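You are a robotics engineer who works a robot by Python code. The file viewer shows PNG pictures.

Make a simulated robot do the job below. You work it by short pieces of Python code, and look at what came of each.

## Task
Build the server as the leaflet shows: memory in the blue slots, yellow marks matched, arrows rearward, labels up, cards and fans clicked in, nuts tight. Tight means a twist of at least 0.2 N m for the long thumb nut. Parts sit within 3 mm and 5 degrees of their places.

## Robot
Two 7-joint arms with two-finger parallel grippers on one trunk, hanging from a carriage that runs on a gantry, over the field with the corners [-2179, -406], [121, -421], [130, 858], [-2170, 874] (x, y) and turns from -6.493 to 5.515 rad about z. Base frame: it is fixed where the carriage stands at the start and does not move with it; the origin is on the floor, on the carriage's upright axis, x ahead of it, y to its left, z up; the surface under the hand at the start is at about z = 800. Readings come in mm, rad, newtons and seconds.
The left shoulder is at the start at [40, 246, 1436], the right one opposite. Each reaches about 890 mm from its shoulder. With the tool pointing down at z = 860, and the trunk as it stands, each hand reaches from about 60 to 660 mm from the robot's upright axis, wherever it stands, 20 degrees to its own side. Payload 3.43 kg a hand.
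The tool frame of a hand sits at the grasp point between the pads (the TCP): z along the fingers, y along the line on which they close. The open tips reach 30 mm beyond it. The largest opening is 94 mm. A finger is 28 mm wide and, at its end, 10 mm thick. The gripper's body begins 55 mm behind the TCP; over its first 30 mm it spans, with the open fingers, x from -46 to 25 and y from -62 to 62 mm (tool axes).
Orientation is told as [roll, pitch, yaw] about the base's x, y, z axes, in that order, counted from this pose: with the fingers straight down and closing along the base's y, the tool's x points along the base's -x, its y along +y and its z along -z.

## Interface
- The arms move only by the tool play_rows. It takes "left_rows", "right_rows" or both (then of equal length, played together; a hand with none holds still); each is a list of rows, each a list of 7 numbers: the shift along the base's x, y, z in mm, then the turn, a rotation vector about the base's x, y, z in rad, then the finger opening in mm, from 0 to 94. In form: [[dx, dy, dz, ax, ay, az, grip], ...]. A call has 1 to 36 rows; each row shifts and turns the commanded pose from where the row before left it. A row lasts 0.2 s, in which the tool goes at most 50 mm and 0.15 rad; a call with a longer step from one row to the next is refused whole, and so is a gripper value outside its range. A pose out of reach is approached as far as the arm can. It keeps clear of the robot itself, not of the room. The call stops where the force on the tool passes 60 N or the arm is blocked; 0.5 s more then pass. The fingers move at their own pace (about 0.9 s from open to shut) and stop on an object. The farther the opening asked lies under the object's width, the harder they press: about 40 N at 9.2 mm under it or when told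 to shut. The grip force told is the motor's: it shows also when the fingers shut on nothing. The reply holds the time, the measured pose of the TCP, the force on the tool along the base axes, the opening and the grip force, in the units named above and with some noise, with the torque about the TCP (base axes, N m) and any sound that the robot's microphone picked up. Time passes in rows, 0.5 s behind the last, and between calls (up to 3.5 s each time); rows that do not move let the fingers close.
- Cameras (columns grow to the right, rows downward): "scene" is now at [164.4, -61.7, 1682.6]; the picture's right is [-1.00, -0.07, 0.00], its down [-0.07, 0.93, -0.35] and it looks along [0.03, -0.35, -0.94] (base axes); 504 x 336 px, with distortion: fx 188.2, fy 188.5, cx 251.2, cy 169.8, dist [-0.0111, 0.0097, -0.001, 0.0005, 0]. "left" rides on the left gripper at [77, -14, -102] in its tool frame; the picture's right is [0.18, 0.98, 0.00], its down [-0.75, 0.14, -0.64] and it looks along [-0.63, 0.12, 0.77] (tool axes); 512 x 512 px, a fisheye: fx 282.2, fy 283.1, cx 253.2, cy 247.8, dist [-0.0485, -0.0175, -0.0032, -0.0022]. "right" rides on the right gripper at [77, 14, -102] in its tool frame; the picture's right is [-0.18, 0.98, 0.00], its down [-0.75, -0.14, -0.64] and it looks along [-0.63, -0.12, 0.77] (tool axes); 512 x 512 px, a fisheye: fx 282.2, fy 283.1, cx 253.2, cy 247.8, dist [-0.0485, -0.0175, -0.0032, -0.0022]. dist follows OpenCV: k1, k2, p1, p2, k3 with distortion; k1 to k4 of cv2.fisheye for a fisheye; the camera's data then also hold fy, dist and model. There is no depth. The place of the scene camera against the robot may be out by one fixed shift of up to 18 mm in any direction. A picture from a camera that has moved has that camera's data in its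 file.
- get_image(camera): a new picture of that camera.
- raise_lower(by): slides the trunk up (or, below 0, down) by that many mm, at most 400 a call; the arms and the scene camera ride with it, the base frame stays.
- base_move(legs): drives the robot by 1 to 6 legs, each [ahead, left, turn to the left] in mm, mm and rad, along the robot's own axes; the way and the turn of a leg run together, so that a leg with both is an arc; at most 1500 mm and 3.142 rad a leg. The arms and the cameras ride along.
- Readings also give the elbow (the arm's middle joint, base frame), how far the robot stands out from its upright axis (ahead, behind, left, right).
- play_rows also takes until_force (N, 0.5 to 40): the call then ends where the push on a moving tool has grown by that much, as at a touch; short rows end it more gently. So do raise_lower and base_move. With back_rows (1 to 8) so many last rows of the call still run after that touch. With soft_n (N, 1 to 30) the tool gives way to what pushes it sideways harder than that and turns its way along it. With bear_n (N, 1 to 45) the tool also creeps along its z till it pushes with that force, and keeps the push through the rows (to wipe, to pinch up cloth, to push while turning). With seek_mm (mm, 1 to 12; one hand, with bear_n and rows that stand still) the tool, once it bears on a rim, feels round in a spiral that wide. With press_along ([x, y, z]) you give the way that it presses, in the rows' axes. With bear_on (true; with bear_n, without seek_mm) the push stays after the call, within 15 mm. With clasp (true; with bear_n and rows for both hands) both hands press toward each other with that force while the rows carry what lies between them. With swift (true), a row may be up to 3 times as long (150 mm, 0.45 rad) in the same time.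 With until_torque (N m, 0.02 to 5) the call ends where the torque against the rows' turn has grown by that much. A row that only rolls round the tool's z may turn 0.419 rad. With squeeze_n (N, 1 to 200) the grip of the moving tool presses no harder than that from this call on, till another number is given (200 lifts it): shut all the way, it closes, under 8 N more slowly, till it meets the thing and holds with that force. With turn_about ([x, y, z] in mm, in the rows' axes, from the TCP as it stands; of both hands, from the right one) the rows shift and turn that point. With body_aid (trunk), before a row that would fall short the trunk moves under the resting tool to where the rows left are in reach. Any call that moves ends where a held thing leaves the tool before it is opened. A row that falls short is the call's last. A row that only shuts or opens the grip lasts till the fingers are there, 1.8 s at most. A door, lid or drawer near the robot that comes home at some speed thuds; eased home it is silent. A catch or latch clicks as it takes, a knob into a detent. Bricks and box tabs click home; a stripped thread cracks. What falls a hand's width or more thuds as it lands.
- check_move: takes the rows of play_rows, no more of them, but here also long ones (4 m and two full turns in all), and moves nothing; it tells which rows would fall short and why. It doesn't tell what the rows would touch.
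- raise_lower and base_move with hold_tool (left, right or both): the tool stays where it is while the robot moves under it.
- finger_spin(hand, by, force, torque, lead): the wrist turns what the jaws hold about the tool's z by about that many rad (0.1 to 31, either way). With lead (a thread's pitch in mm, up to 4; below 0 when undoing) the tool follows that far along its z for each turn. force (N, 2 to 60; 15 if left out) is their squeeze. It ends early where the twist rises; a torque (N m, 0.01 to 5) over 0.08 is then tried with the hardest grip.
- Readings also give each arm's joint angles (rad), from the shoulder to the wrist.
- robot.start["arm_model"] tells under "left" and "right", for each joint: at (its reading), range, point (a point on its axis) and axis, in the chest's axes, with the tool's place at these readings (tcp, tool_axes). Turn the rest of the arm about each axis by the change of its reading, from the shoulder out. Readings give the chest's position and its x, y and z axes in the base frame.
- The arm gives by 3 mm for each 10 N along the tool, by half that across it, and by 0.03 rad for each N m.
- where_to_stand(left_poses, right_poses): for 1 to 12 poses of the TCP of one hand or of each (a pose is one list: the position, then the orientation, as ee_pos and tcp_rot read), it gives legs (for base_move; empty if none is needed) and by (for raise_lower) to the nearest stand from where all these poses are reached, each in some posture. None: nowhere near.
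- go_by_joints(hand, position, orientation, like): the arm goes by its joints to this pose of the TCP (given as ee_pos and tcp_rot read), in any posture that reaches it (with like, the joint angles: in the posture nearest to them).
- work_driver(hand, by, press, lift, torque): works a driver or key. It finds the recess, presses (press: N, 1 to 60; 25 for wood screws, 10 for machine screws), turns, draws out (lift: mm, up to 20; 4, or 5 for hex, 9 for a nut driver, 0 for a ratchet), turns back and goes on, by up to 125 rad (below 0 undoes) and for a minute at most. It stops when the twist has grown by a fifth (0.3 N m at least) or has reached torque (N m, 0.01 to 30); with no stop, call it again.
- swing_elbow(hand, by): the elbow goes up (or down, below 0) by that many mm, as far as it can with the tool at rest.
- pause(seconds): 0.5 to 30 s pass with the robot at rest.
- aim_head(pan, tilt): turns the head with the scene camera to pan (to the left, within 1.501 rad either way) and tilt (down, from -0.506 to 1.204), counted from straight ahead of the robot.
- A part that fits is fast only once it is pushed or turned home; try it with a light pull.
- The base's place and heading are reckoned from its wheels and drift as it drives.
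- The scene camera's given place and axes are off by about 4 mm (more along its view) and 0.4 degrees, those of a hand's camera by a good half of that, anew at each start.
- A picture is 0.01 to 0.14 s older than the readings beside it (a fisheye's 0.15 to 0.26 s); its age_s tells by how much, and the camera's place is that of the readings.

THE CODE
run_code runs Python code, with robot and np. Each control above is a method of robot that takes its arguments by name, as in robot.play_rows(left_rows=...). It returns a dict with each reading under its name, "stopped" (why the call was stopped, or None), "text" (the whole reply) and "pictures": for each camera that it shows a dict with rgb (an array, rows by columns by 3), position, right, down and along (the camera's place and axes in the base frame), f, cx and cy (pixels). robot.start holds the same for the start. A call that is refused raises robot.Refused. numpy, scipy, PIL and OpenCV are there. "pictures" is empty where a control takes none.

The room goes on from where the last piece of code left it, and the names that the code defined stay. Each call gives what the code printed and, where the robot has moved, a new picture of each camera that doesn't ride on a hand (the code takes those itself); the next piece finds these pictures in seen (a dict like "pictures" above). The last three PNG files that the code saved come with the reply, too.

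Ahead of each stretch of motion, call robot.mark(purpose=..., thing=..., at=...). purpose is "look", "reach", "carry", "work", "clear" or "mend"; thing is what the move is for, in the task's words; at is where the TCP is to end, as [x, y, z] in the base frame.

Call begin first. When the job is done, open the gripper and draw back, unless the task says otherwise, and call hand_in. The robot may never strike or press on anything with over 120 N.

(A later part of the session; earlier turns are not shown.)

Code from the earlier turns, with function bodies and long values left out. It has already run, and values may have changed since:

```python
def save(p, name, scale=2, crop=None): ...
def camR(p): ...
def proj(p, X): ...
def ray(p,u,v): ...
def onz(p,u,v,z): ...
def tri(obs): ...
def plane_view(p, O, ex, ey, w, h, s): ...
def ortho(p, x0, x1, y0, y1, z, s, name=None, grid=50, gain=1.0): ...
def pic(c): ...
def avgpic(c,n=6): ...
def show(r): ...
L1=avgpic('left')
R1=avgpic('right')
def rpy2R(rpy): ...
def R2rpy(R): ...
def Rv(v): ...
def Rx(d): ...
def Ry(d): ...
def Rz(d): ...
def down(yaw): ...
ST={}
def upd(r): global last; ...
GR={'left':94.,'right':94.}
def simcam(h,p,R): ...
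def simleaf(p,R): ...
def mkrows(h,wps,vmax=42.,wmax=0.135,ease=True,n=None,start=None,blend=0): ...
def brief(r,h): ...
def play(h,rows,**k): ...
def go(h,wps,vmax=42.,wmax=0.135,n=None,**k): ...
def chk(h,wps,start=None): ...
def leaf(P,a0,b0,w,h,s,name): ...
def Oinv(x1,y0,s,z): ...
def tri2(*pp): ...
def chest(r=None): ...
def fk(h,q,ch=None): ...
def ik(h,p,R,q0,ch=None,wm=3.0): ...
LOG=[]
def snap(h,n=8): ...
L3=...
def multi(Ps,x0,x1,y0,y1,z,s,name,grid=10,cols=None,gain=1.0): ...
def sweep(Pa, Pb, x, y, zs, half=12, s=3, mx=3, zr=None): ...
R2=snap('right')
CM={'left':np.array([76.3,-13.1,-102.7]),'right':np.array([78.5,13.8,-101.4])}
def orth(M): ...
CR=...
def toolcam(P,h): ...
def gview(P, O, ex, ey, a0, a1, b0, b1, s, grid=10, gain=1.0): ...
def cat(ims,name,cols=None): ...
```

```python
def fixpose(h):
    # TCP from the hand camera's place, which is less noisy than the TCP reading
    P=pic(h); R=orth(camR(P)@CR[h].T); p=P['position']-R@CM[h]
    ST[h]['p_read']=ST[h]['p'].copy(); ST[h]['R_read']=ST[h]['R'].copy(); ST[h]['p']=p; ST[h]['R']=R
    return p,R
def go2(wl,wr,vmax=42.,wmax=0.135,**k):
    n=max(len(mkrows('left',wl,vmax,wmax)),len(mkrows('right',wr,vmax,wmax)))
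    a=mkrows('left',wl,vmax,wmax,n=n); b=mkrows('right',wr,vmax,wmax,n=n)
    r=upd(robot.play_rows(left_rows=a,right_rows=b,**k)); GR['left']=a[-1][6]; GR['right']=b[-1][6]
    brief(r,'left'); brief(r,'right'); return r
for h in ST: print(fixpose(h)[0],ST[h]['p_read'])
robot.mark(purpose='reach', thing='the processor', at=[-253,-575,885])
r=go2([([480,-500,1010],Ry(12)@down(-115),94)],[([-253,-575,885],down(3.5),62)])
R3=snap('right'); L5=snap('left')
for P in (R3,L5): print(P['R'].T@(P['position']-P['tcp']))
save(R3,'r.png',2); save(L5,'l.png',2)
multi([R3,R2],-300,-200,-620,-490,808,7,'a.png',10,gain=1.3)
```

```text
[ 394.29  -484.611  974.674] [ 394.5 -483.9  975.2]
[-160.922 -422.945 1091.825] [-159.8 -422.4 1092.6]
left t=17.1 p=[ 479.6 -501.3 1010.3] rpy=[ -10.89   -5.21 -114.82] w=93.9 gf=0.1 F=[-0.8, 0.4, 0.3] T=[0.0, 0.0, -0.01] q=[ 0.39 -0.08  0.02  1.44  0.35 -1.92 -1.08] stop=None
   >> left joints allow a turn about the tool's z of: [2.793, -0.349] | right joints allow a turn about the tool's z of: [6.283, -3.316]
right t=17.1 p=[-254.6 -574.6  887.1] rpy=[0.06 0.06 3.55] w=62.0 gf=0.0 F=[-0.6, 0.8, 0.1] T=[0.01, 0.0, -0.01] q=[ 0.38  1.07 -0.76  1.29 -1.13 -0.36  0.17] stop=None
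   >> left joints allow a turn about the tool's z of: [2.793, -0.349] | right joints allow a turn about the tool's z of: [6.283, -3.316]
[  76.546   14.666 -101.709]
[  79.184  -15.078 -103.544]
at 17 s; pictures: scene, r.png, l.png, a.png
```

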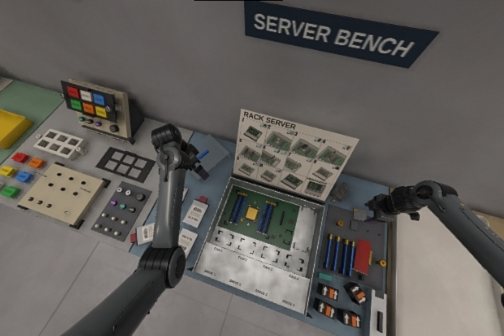

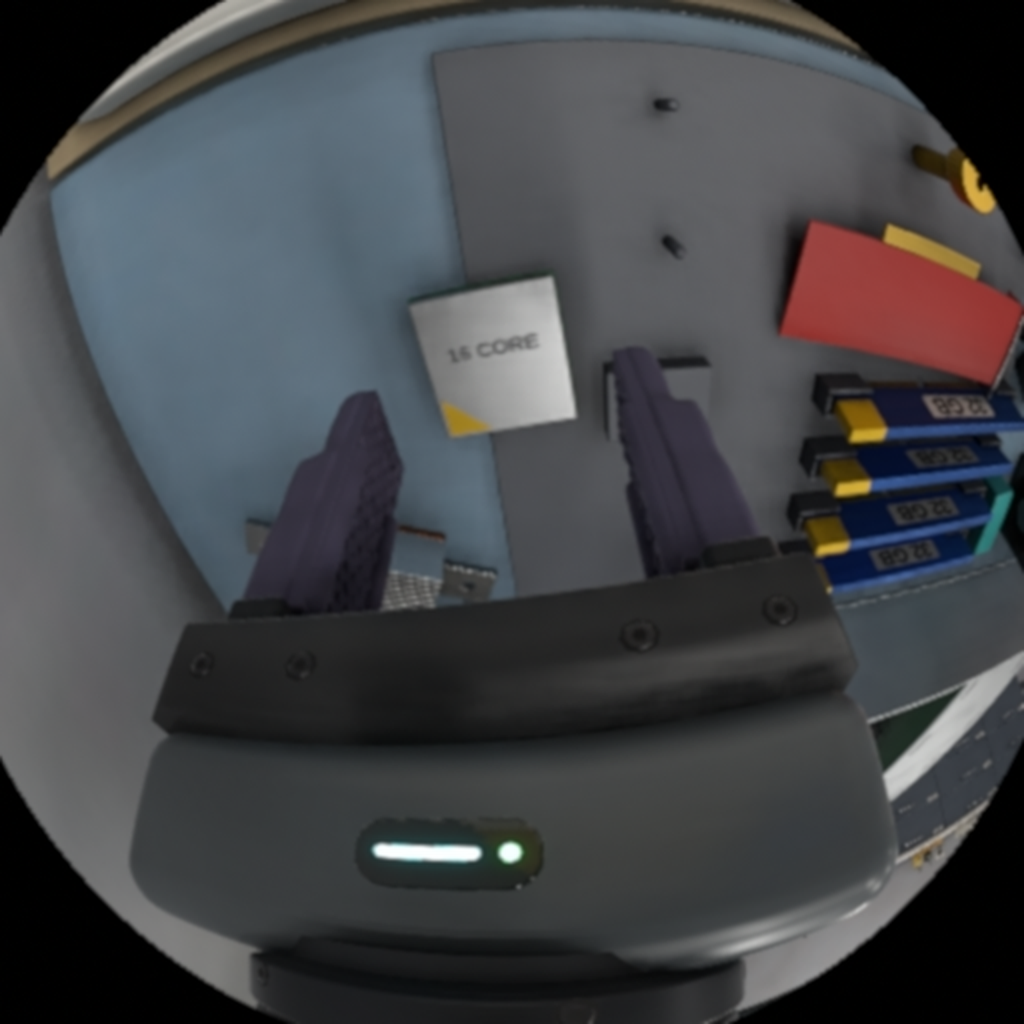

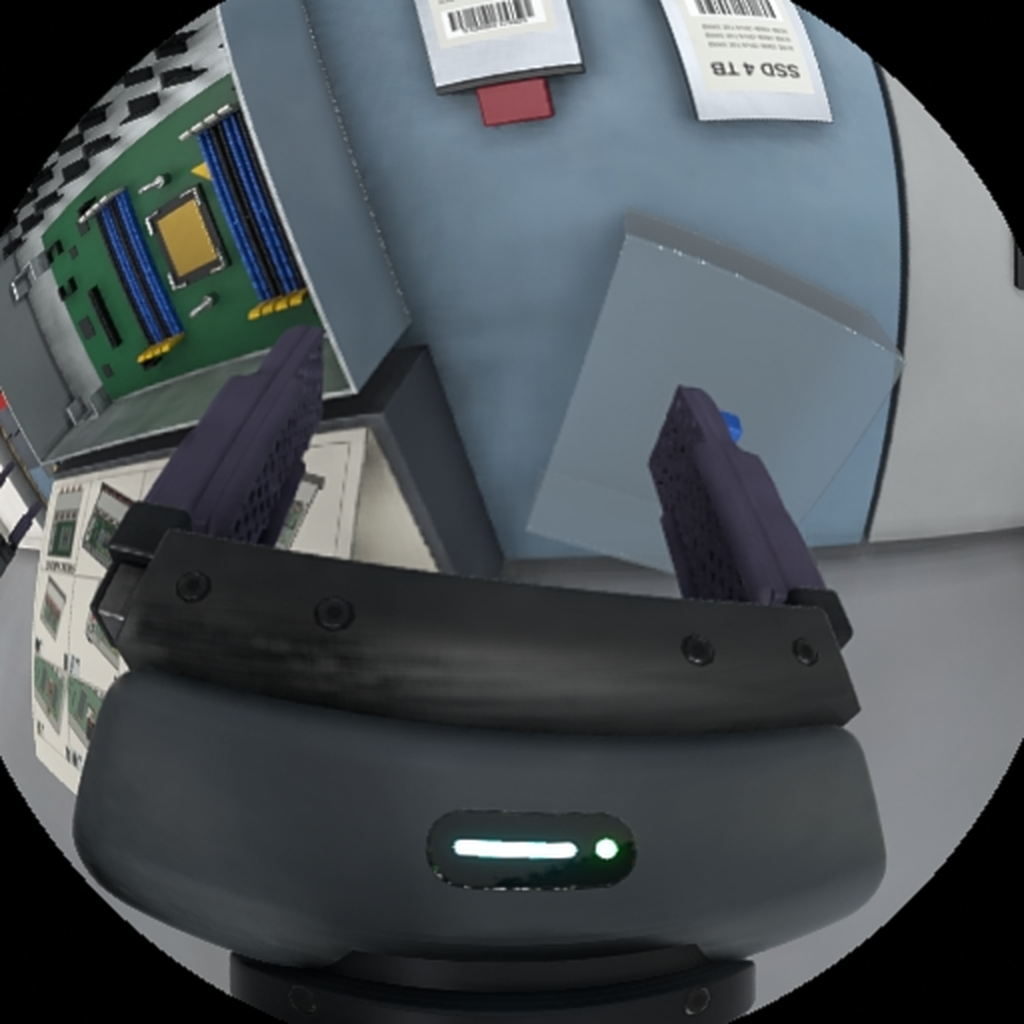

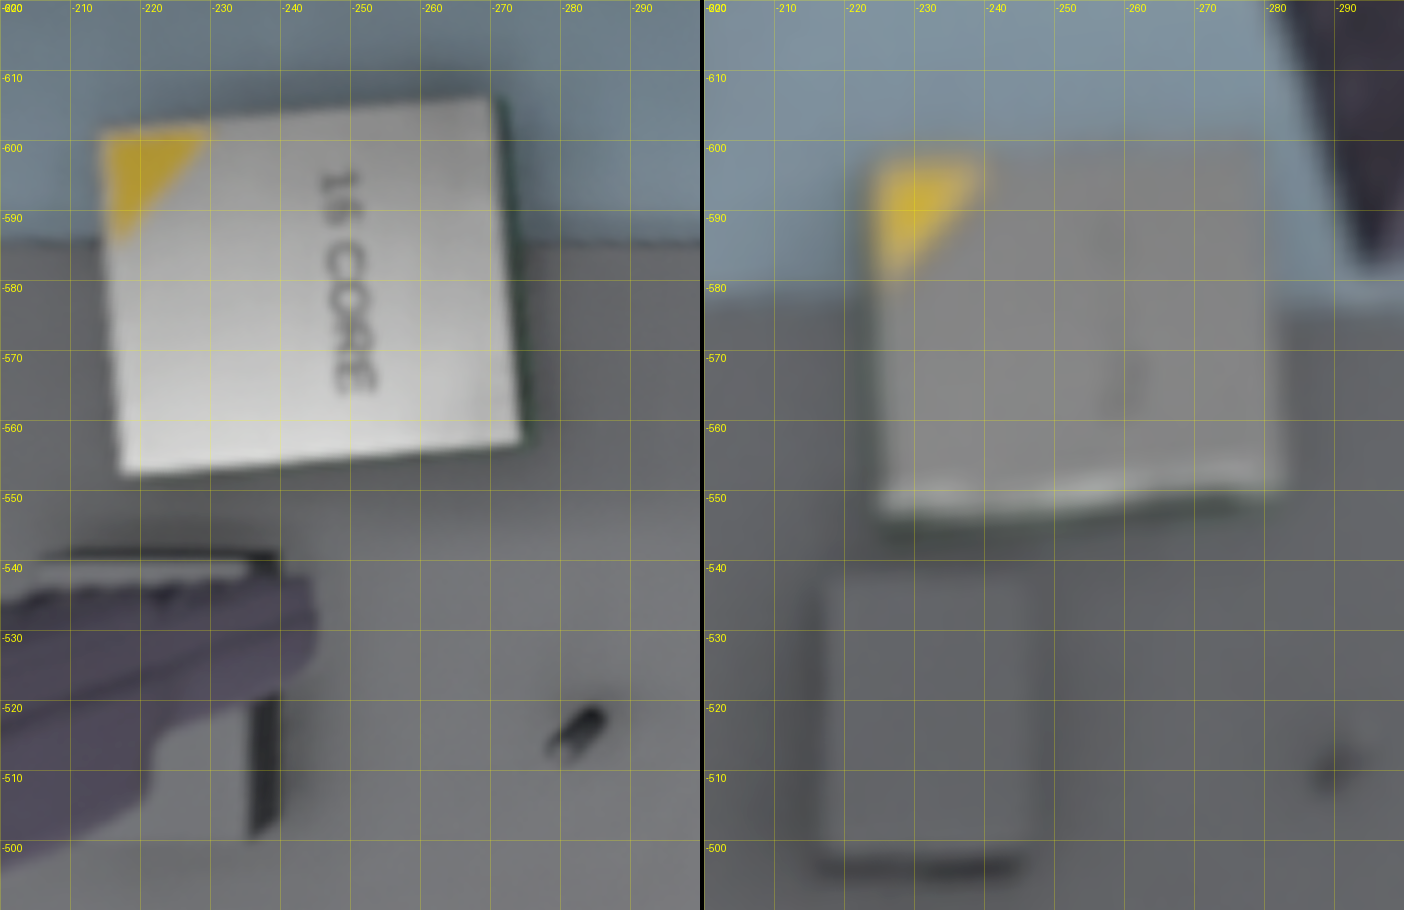

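```python
R3b=snap('right'); L5b=snap('left')
print(R3['position'],R3b['position'],R3['age_s'],R3b['age_s'], np.abs(R3['rgb'].astype(float)-R3b['rgb']).mean())
r=upd(robot.pause(seconds=0.5)); brief(r,'right')
R3c=snap('right'); L5c=snap('left'); print(R3c['position'],np.abs(R3['rgb'].astype(float)-R3c['rgb']).mean())
R2_=R2
multi([R3b,R3c],-300,-200,-620,-490,808,7,'a.png',10,gain=1.3)
multi([L5c,L3],170,290,-510,-350,812,5,'b.png')
```

```text
[-331.8 -564.8  988.9] [-331.8 -564.8  988.9] 0.202 0.202 1.360382080078125
right t=17.6 p=[-254.3 -574.4  887.2] rpy=[0.06 0.11 3.72] w=62.0 gf=0.1 F=[-0.2, 0.8, -0.6] T=[0.02, 0.01, 0.0] q=[ 0.38  1.07 -0.76  1.29 -1.13 -0.36  0.17] stop=None
[-331.5 -564.7  989. ] 1.8371505737304688
at 18 s; pictures: scene, a.png, b.png
```

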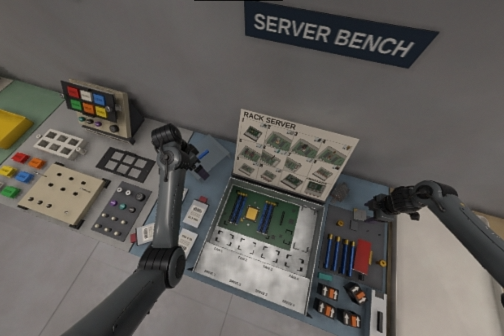

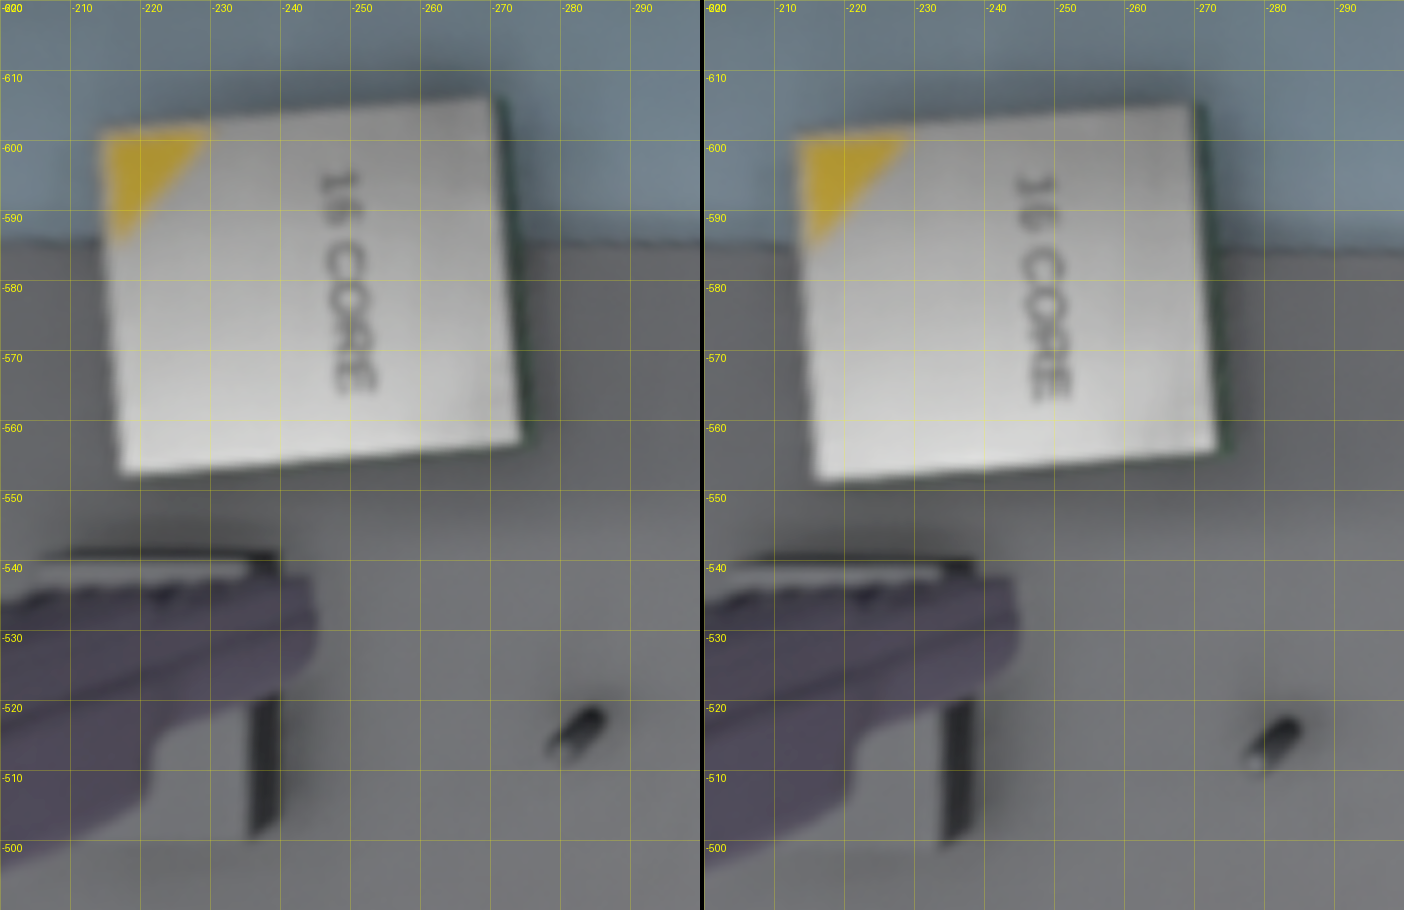

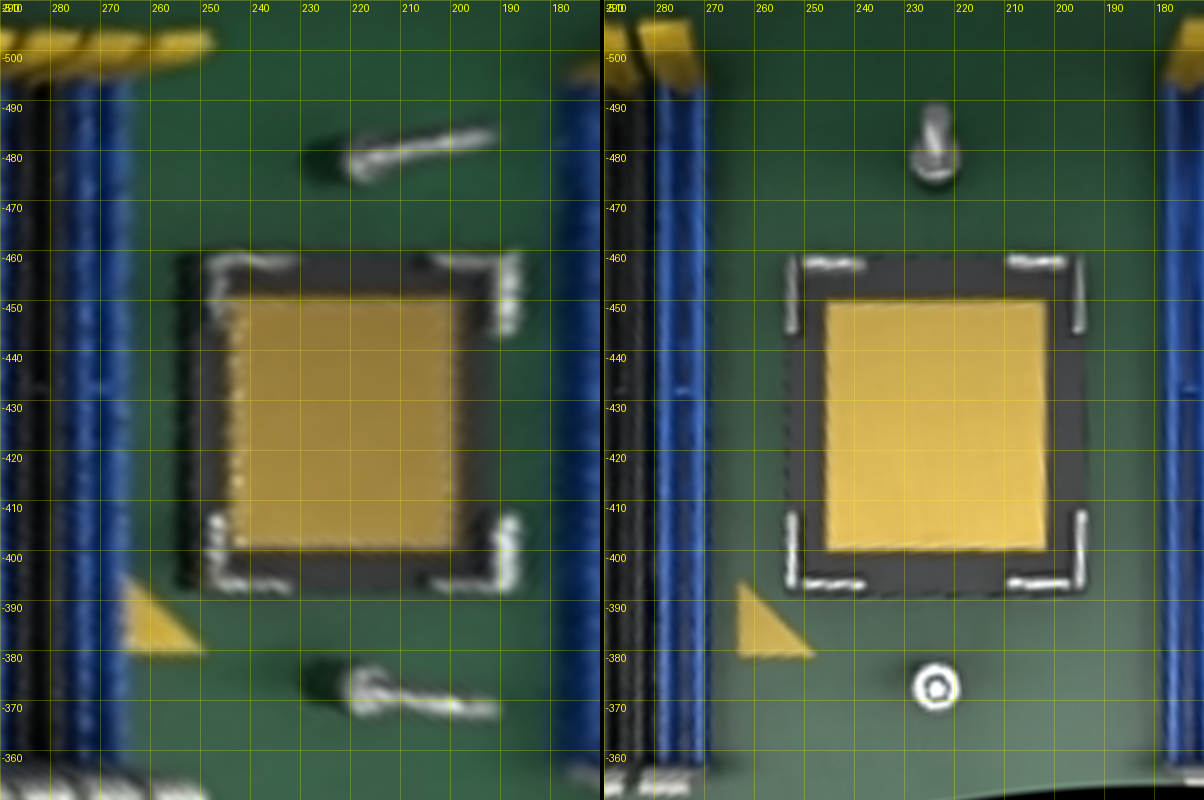

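```python
multi([R3c,R2,R1,L1],-380,-140,-620,-420,803,3.2,'a.png',20,cols=2,gain=1.4)
QR=toolcam(R3c,'right'); QR1=toolcam(R1,'right')
cat([gview(QR,[0,0,30],[0,1,0],[-1,0,0],-65,65,-25,25,10,5,2.0),gview(QR1,[0,0,30],[0,1,0],[-1,0,0],-65,65,-25,25,10,5,2.0)],'b.png',1)
```

```text
at 18 s; pictures: a.png, b.png
```

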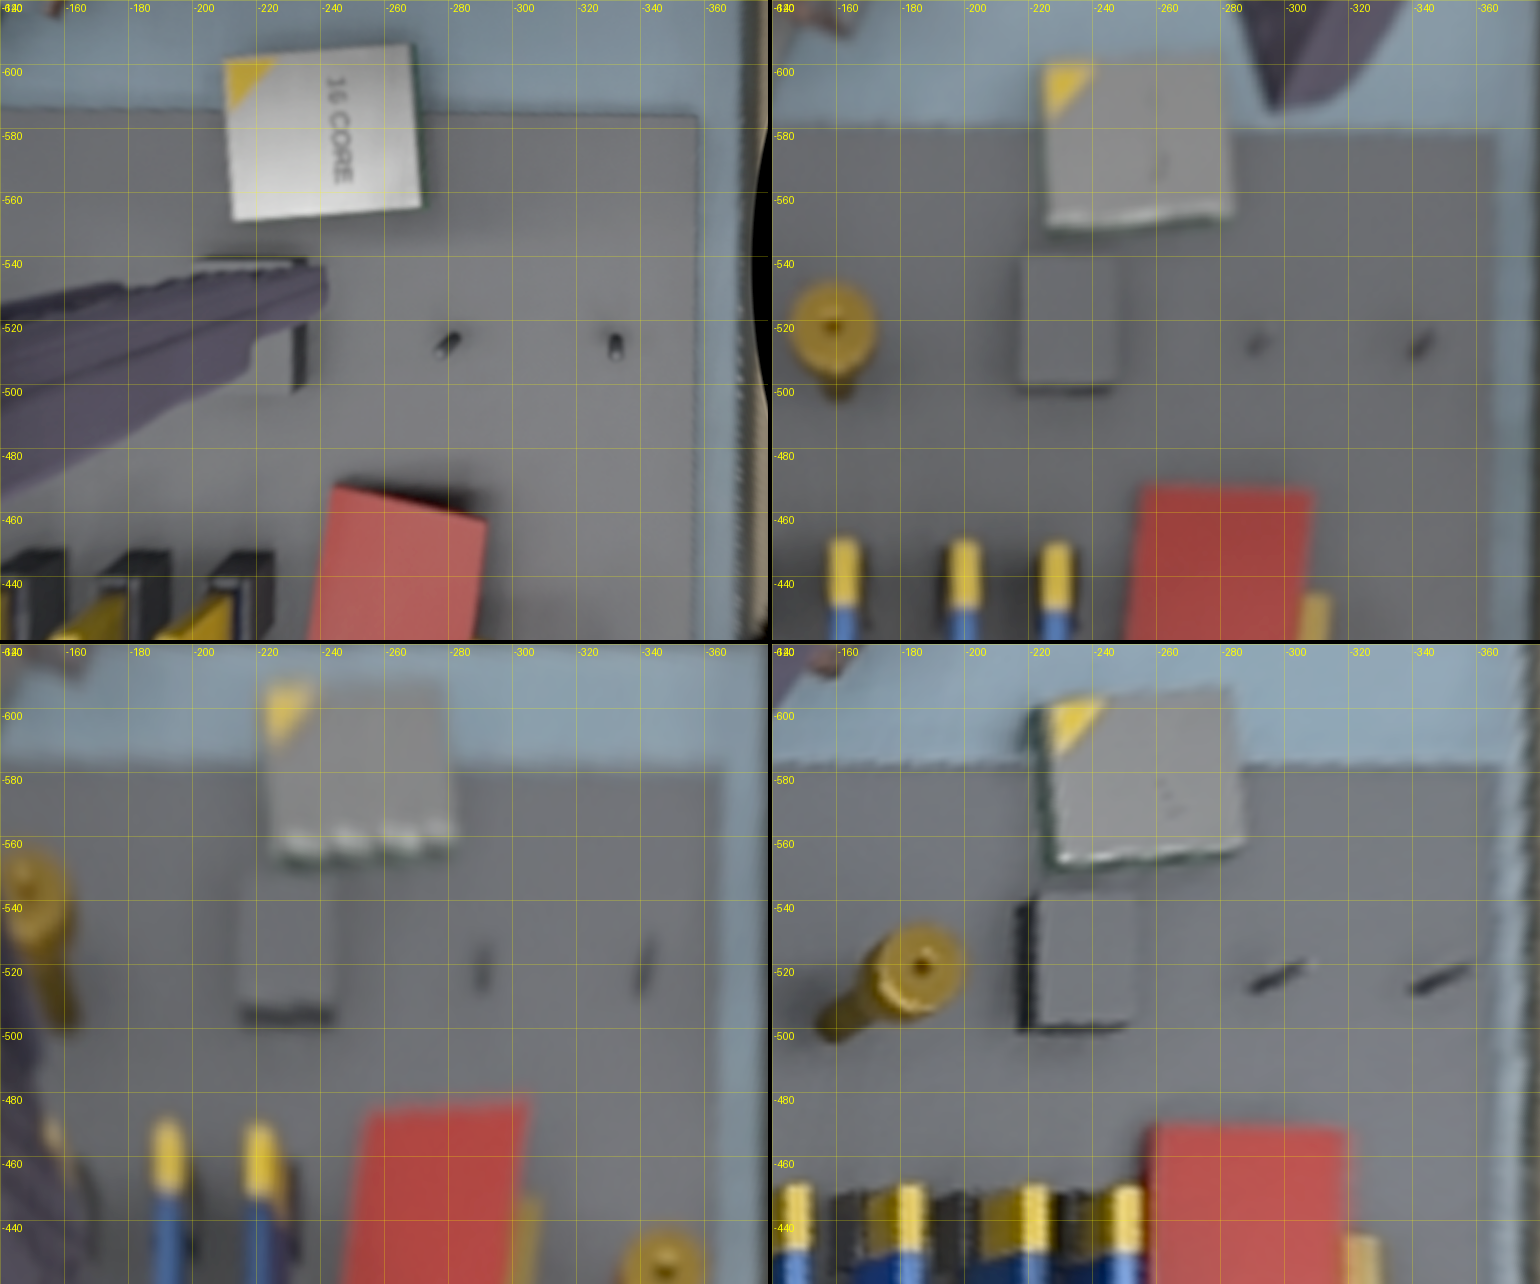

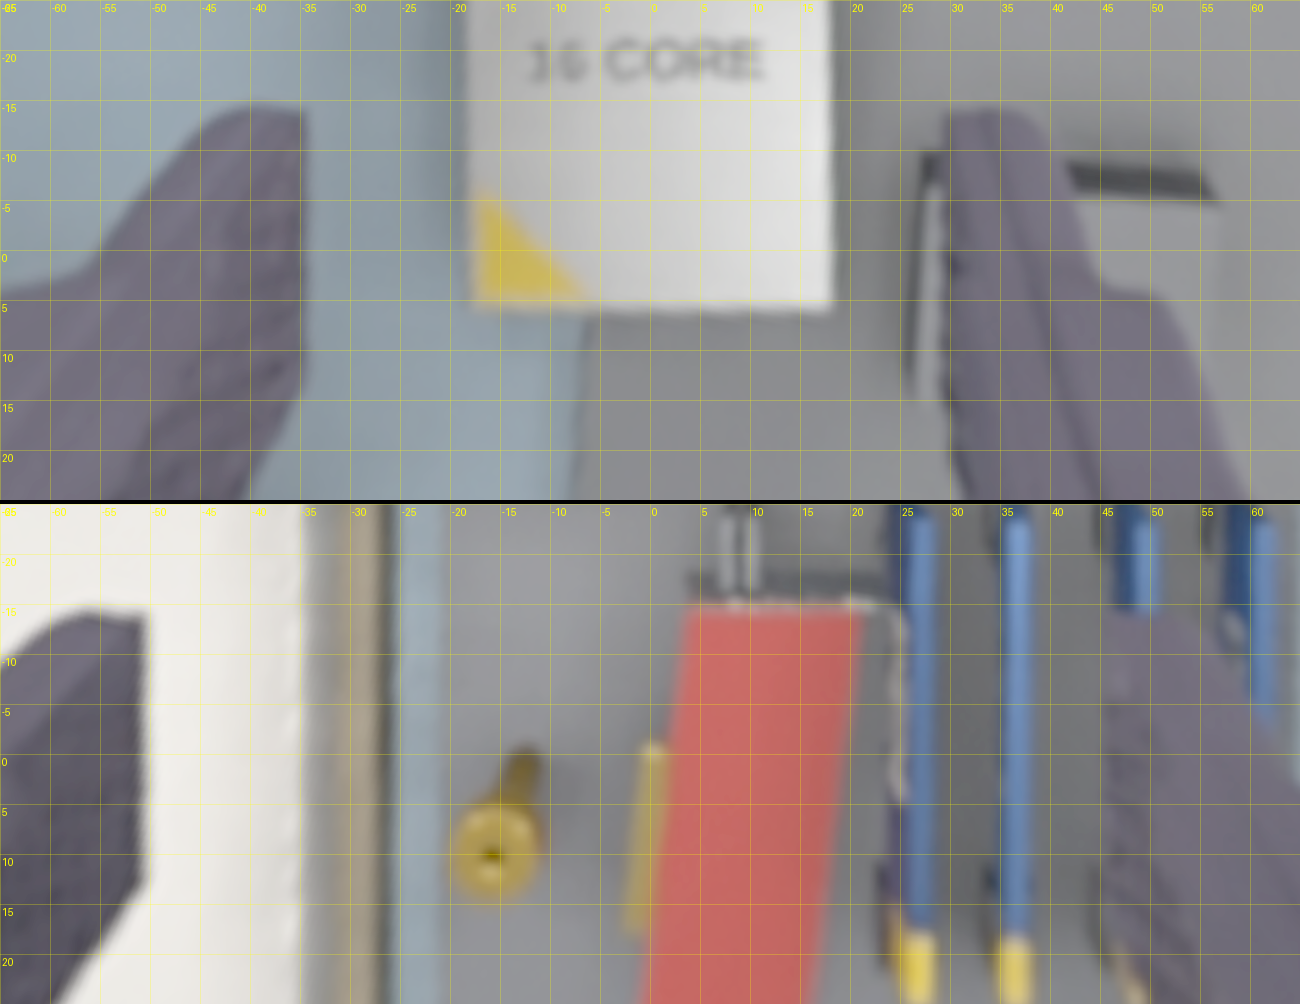

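```python
CFIX={'right':np.array([0.,2.6,0.]),'left':np.array([0.,1.5,0.])}
def fixcam(P,h):
    if 'fixed' in P: return P
    Q=dict(P); R=orth(camR(P)@CR[h].T); Q['R']=R; Q['tcp']=P['position']-R@CM[h]; Q['position']=P['position']+R@CFIX[h]; Q['fixed']=True; Q['h']=h; return Q
def snap(h,n=8):
    P=avgpic(h,n); rd=(ST[h]['p'].copy(),ST[h]['R'].copy()); P=fixcam(P,h); P['read']=rd; P['w']=ST[h]['w']; P['q']=ST[h]['q'].copy(); LOG.append(P); return P
def toolcam(P,h=None):
    h=h or P['h']; Q=dict(P); Q['position']=CM[h]+CFIX[h]; Q['right'],Q['down'],Q['along']=CR[h][:,0],CR[h][:,1],CR[h][:,2]; return Q
def yawof(R): return np.degrees(R2rpy(R))
def mv(h,wps,vmax=42.,wmax=0.135,n=None,settle=2,**k):
    fixpose(h)
    rows=mkrows(h,wps,vmax,wmax,n=n); rows+= [[0,0,0,0,0,0,rows[-1][6]]]*settle
    r=play(h,rows,**k); p,R=fixpose(h); print('   cam-tcp',np.round(p,2),np.round(yawof(R),2)); return r
R3f=fixcam(R3c,'right'); print(R3f['tcp'],yawof(R3f['R']))
f=Oinv(-200,-620,7,808)
cs=np.array([f(793-704,135),f(1193-704,102),f(1217-704,451),f(816-704,481)])+R3f['R']@CFIX['right']
print(cs,cs.mean(0),np.linalg.norm(np.roll(cs,-1,0)-cs,axis=1),np.degrees(np.arctan2(*(cs[0]-cs[1]+cs[3]-cs[2])[[1,0]])))
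c=cs.mean(0); Rg=down(4.3)
tp=np.array([c[0],c[1],850])+Rg@np.array([2,-0.9,0])
robot.mark(purpose='reach', thing='the processor', at=list(tp))
r=mv('right',[(tp,Rg,52)],vmax=20)
R4=snap('right'); save(R4,'r.png',2)
multi([R4,R3f],-290,-200,-620,-510,808,8,'a.png',10,gain=1.3)
cat([gview(toolcam(L5c,'left'),[0,0,30],[0,1,0],[-1,0,0],-65,65,-25,25,10,5,2.0),gview(toolcam(R4),[0,0,30],[0,1,0],[-1,0,0],-65,65,-25,25,10,5,2.0)],'b.png',1)
```

```text
[-252.375 -573.408  887.52 ] [-0.006  0.059  3.71 ]
[[-212.883 -598.12   808.   ]
 [-270.025 -602.834  808.   ]
 [-273.454 -552.977  808.   ]
 [-216.168 -548.691  808.   ]] [-243.133 -575.655  808.   ] [57.337 49.975 57.446 49.538] 4.4971516146677715
right t=18.8 p=[-245.3 -578.8  848.7] rpy=[0.17 0.06 4.24] w=52.0 gf=0.0 F=[0.6, -0.2, -0.2] T=[-0.01, -0.01, 0.02] q=[ 0.4   0.98 -0.8   1.16 -1.06 -0.37  0.08] stop=None
   >> right joints allow a turn about the tool's z of: [6.283, -3.491]
   cam-tcp [-243.47 -575.36  848.91] [0.19 0.03 4.21]
at 19 s; pictures: scene, r.png, a.png, b.png
```

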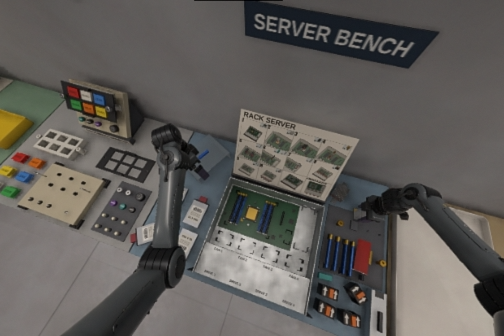

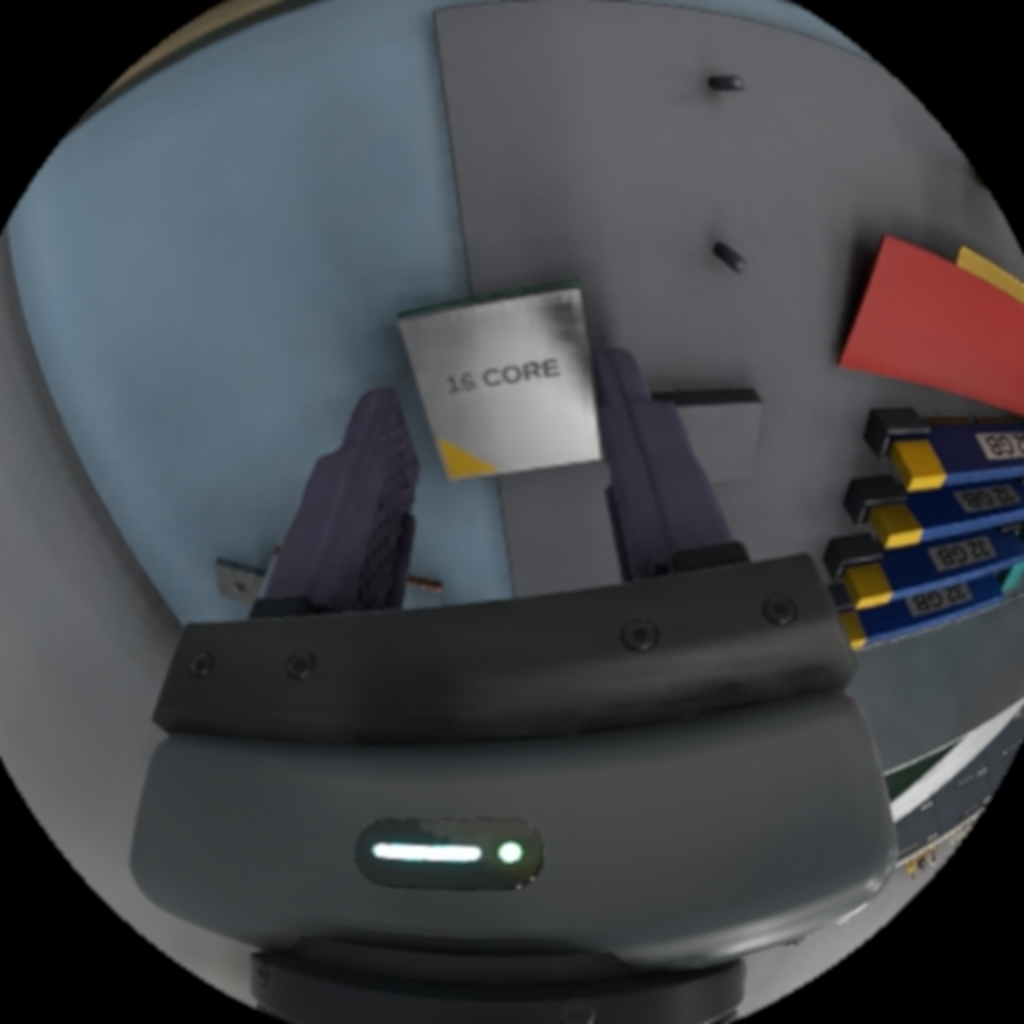

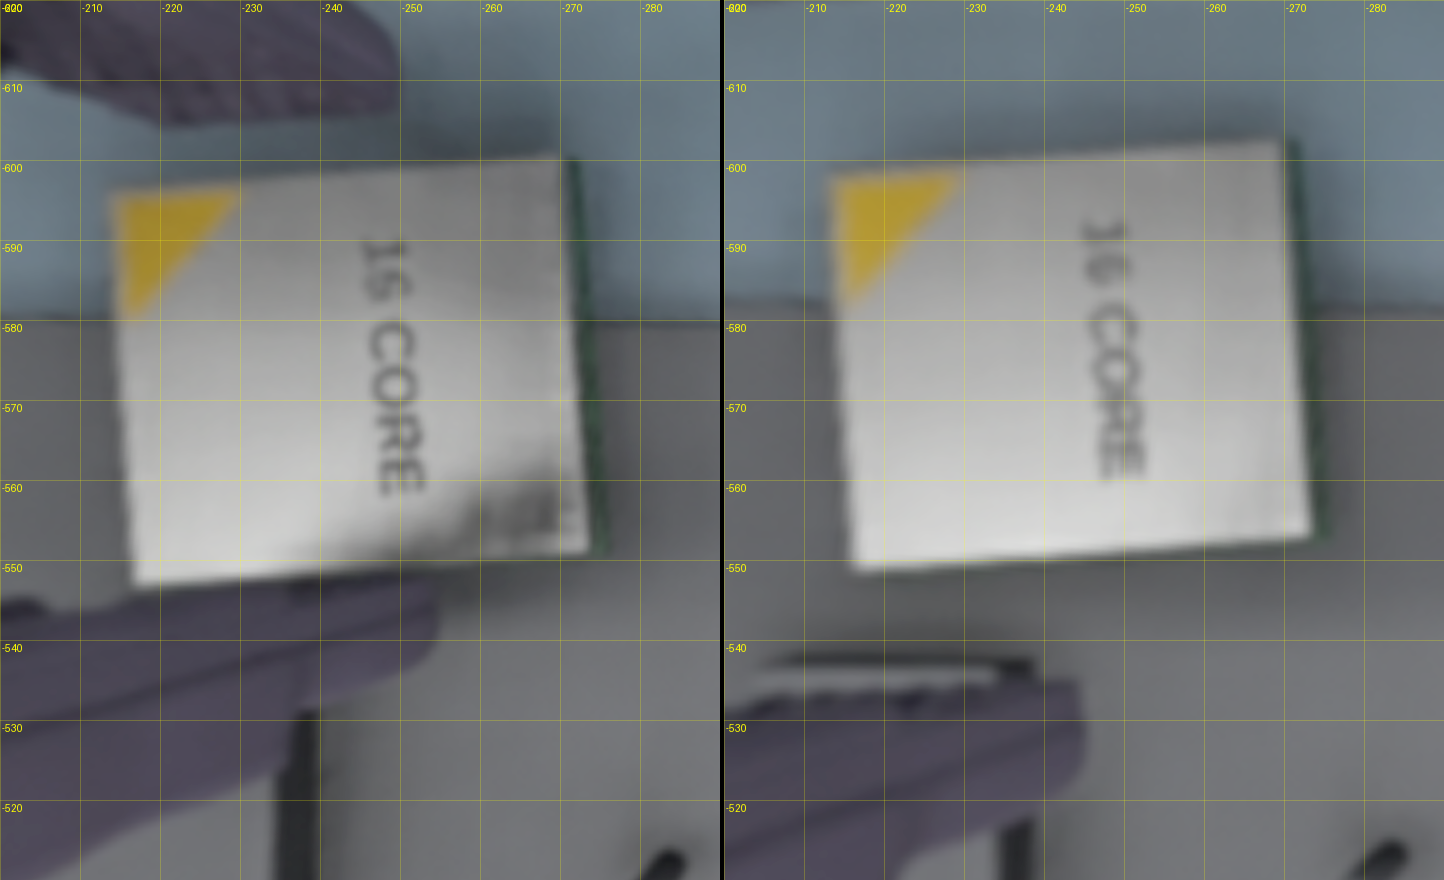

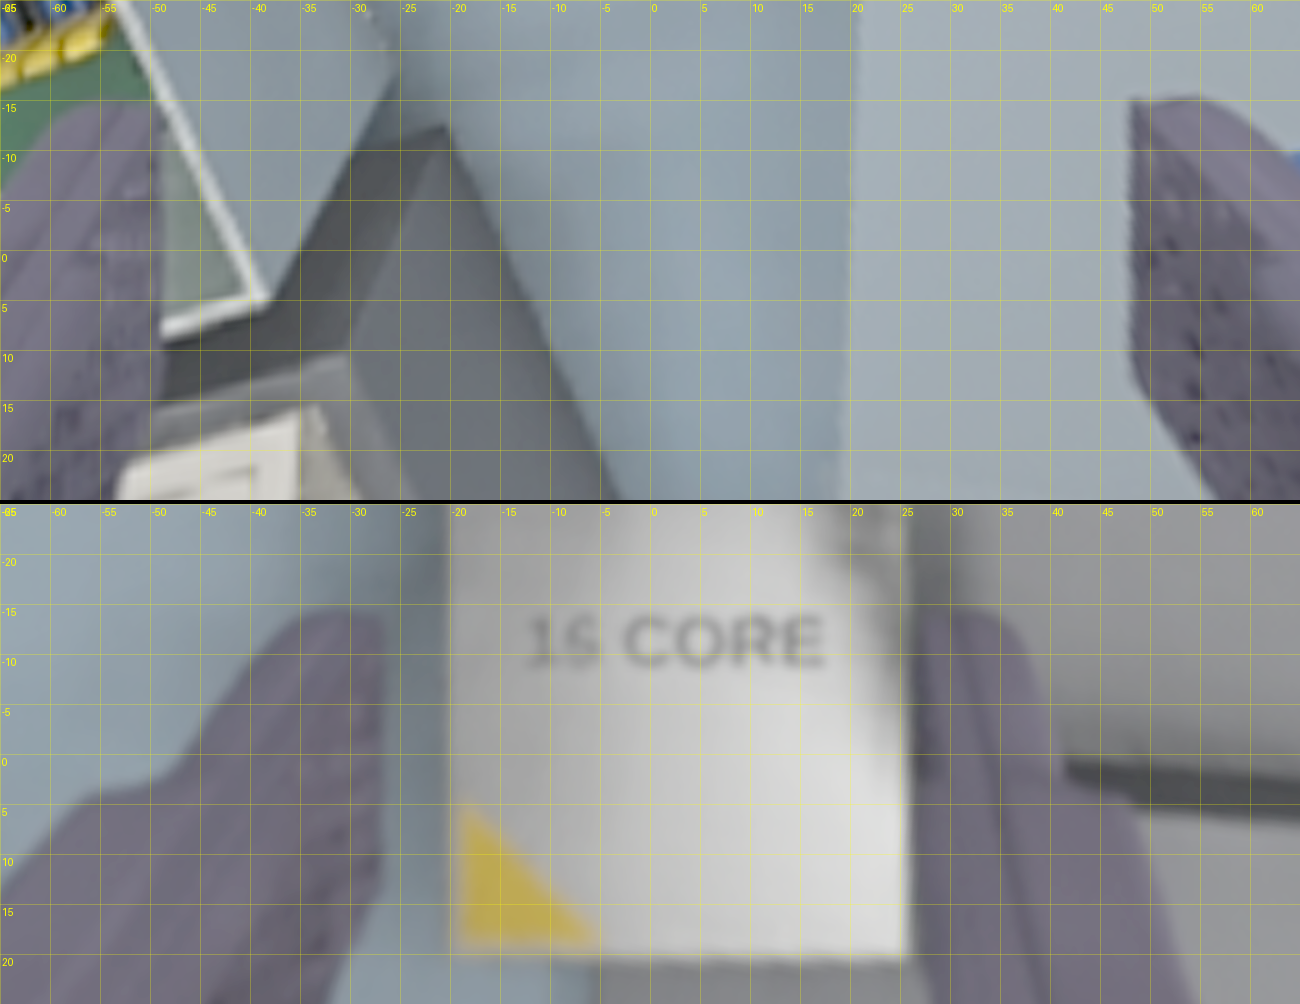

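```python
CFIX['left']=np.array([-1.0,2.0,0.])
def rel(h,d,R=None,g=None,tool=False,**k):
    fixpose(h); d=np.asarray(d,float)
    if tool: d=ST[h]['R']@d
    return mv(h,[(ST[h]['p']+d,R,g)],**k)
def tview(P,z,y0=-50,y1=50,x0=-45,x1=45,s=9,grid=5,gain=1.3):
    # tool frame, plane z; right = tool y, up = tool x (label shows -x)
    return gview(toolcam(P),[0,0,z],[0,1,0],[-1,0,0],y0,y1,x0,x1,s,grid,gain)
robot.mark(purpose='reach', thing='the processor', at=[-245,-575,833.5])
r=rel('right',[-1.5,0.3,833.6-ST['right']['p'][2]],vmax=3,until_force=3)
R5=snap('right'); save(R5,'r.png',2)
cat([tview(R5,26)],'a.png')
```

```text
right t=20.8 p=[-247.  -576.7  834.6] rpy=[ 0.29 -0.06  4.24] w=52.0 gf=0.5 F=[0.0, 0.3, 0.3] T=[0.03, -0.04, 0.05] q=[ 0.4   0.95 -0.81  1.11 -1.03 -0.37  0.04] stop=stopped in row 7 (right hand): the force on the tool changed by as much as was asked; the commanded pose now lies on the row's line, as far along as the tool got
   >> right joints allow a turn about the tool's z of: [6.283, -3.491] | stopped in row 7 (right hand): the force on the tool changed by as much as was asked; the commanded pose now lies on the row's line, as far along as the tool got
   cam-tcp [-244.95 -575.51  835.02] [ 0.15 -0.04  4.15]
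at 21 s; pictures: scene, r.png, a.png
```

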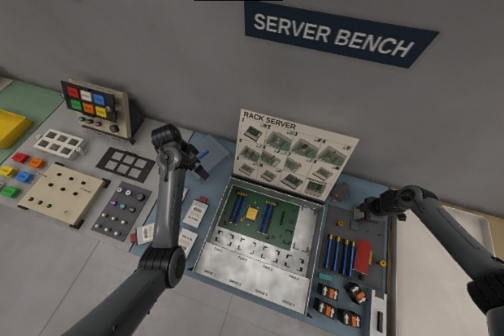

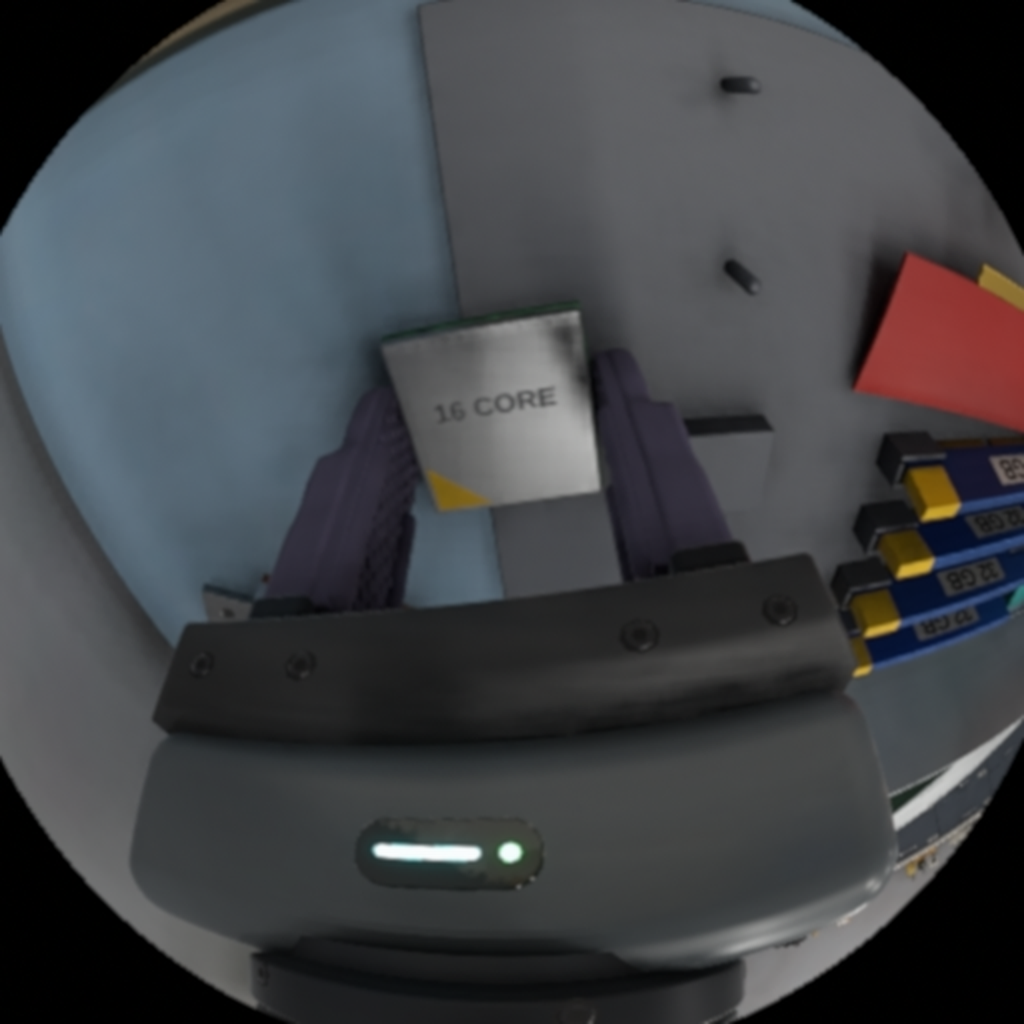

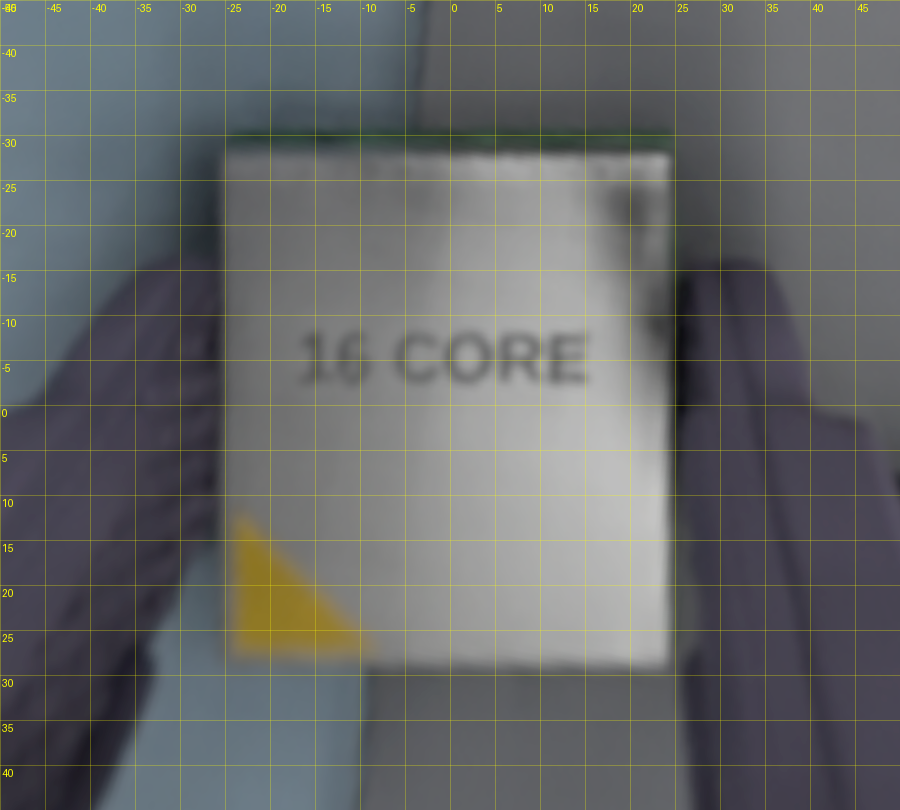

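```python
r=play('right',[[0,-0.6,0,0,0,0,49],[0,0,0,0,0,0,49],[0,0,0,0,0,0,49]])
r=play('right',[[0,0,-0.6,0,0,0,49]]*5+[[0,0,0,0,0,0,49]]*2,until_force=2.5)
print(fixpose('right')[0])
R6=snap('right'); cat([tview(R6,26)],'a.png')
```

```text
right t=21.7 p=[-246.8 -575.9  833.7] rpy=[ 0.17 -0.06  4.24] w=50.5 gf=7.2 F=[0.1, 0.2, -0.1] T=[0.06, 0.01, 0.01] q=[ 0.4   0.95 -0.81  1.11 -1.03 -0.36  0.04] stop=None
   >> right joints allow a turn about the tool's z of: [6.283, -3.491]
right t=23.0 p=[-247.4 -578.4  834.5] rpy=[ 0.17 -0.06  4.24] w=50.5 gf=6.0 F=[0.0, 0.3, 0.5] T=[0.01, 0.01, 0.02] q=[ 0.4   0.95 -0.81  1.1  -1.03 -0.36  0.04] stop=stopped in row 4 (right hand): the force on the tool changed by as much as was asked; the commanded pose now lies on the row's line, as far along as the tool got
   >> right joints allow a turn about the tool's z of: [6.283, -3.665] | stopped in row 4 (right hand): the force on the tool changed by as much as was asked; the commanded pose now lies on the row's line, as far along as the tool got
[-245.28  -576.893  835.098]
at 23 s; pictures: scene, a.png
```

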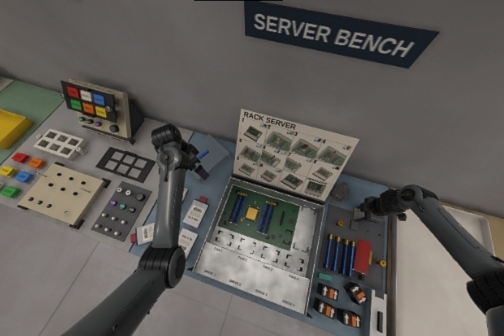

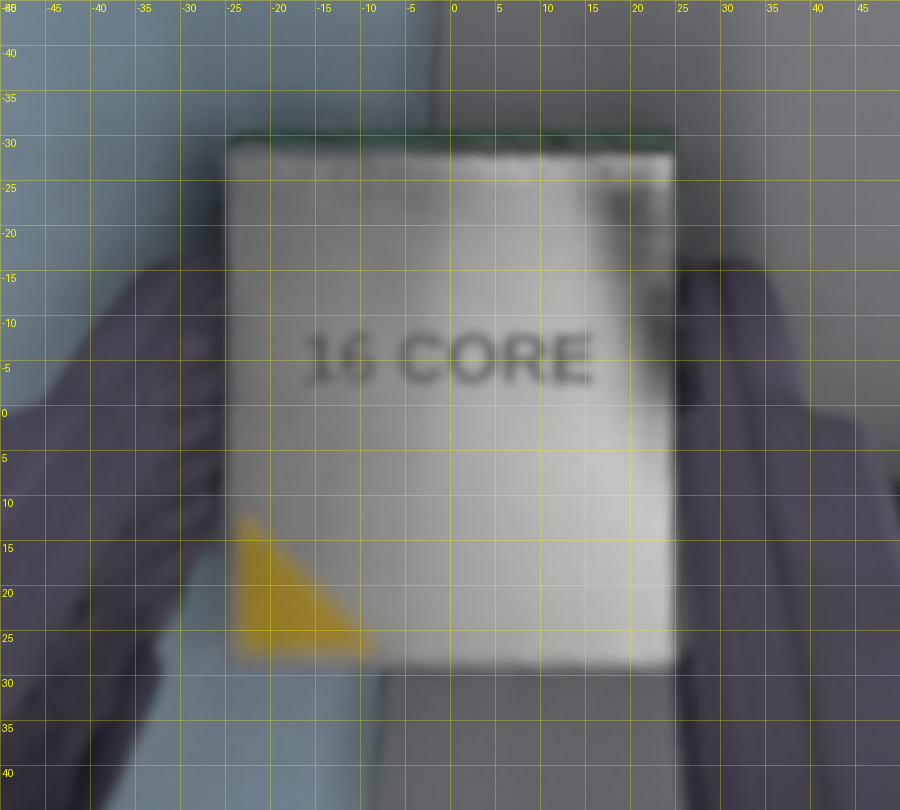

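```python
robot.mark(purpose='carry', thing='the processor', at=[223,-426,872])
r=play('right',[[0,0,0,0,0,0,45.5]]*3+[[0,0,4,0,0,0,45.5],[0,0,12,0,0,0,45.5]])
R7=snap('right')
wp=[([-246,-560,935],None,None),([-120,-480,955],down(30),None),([190,-430,950],down(90),None),([223,-426,915],None,None),([223,-426,872],None,None)]
chk('right',wp)
cat([tview(R7,26)],'a.png')
```

```text
right t=24.9 p=[-248.2 -576.5  849.9] rpy=[ 0.17 -0.06  4.24] w=50.3 gf=21.7 F=[-0.2, 1.0, -0.5] T=[0.03, 0.06, 0.0] q=[ 0.39  0.98 -0.79  1.16 -1.06 -0.37  0.08] stop=None
   >> right joints allow a turn about the tool's z of: [6.283, -3.316]
every row is in reach
at 25 s; pictures: scene, a.png
```

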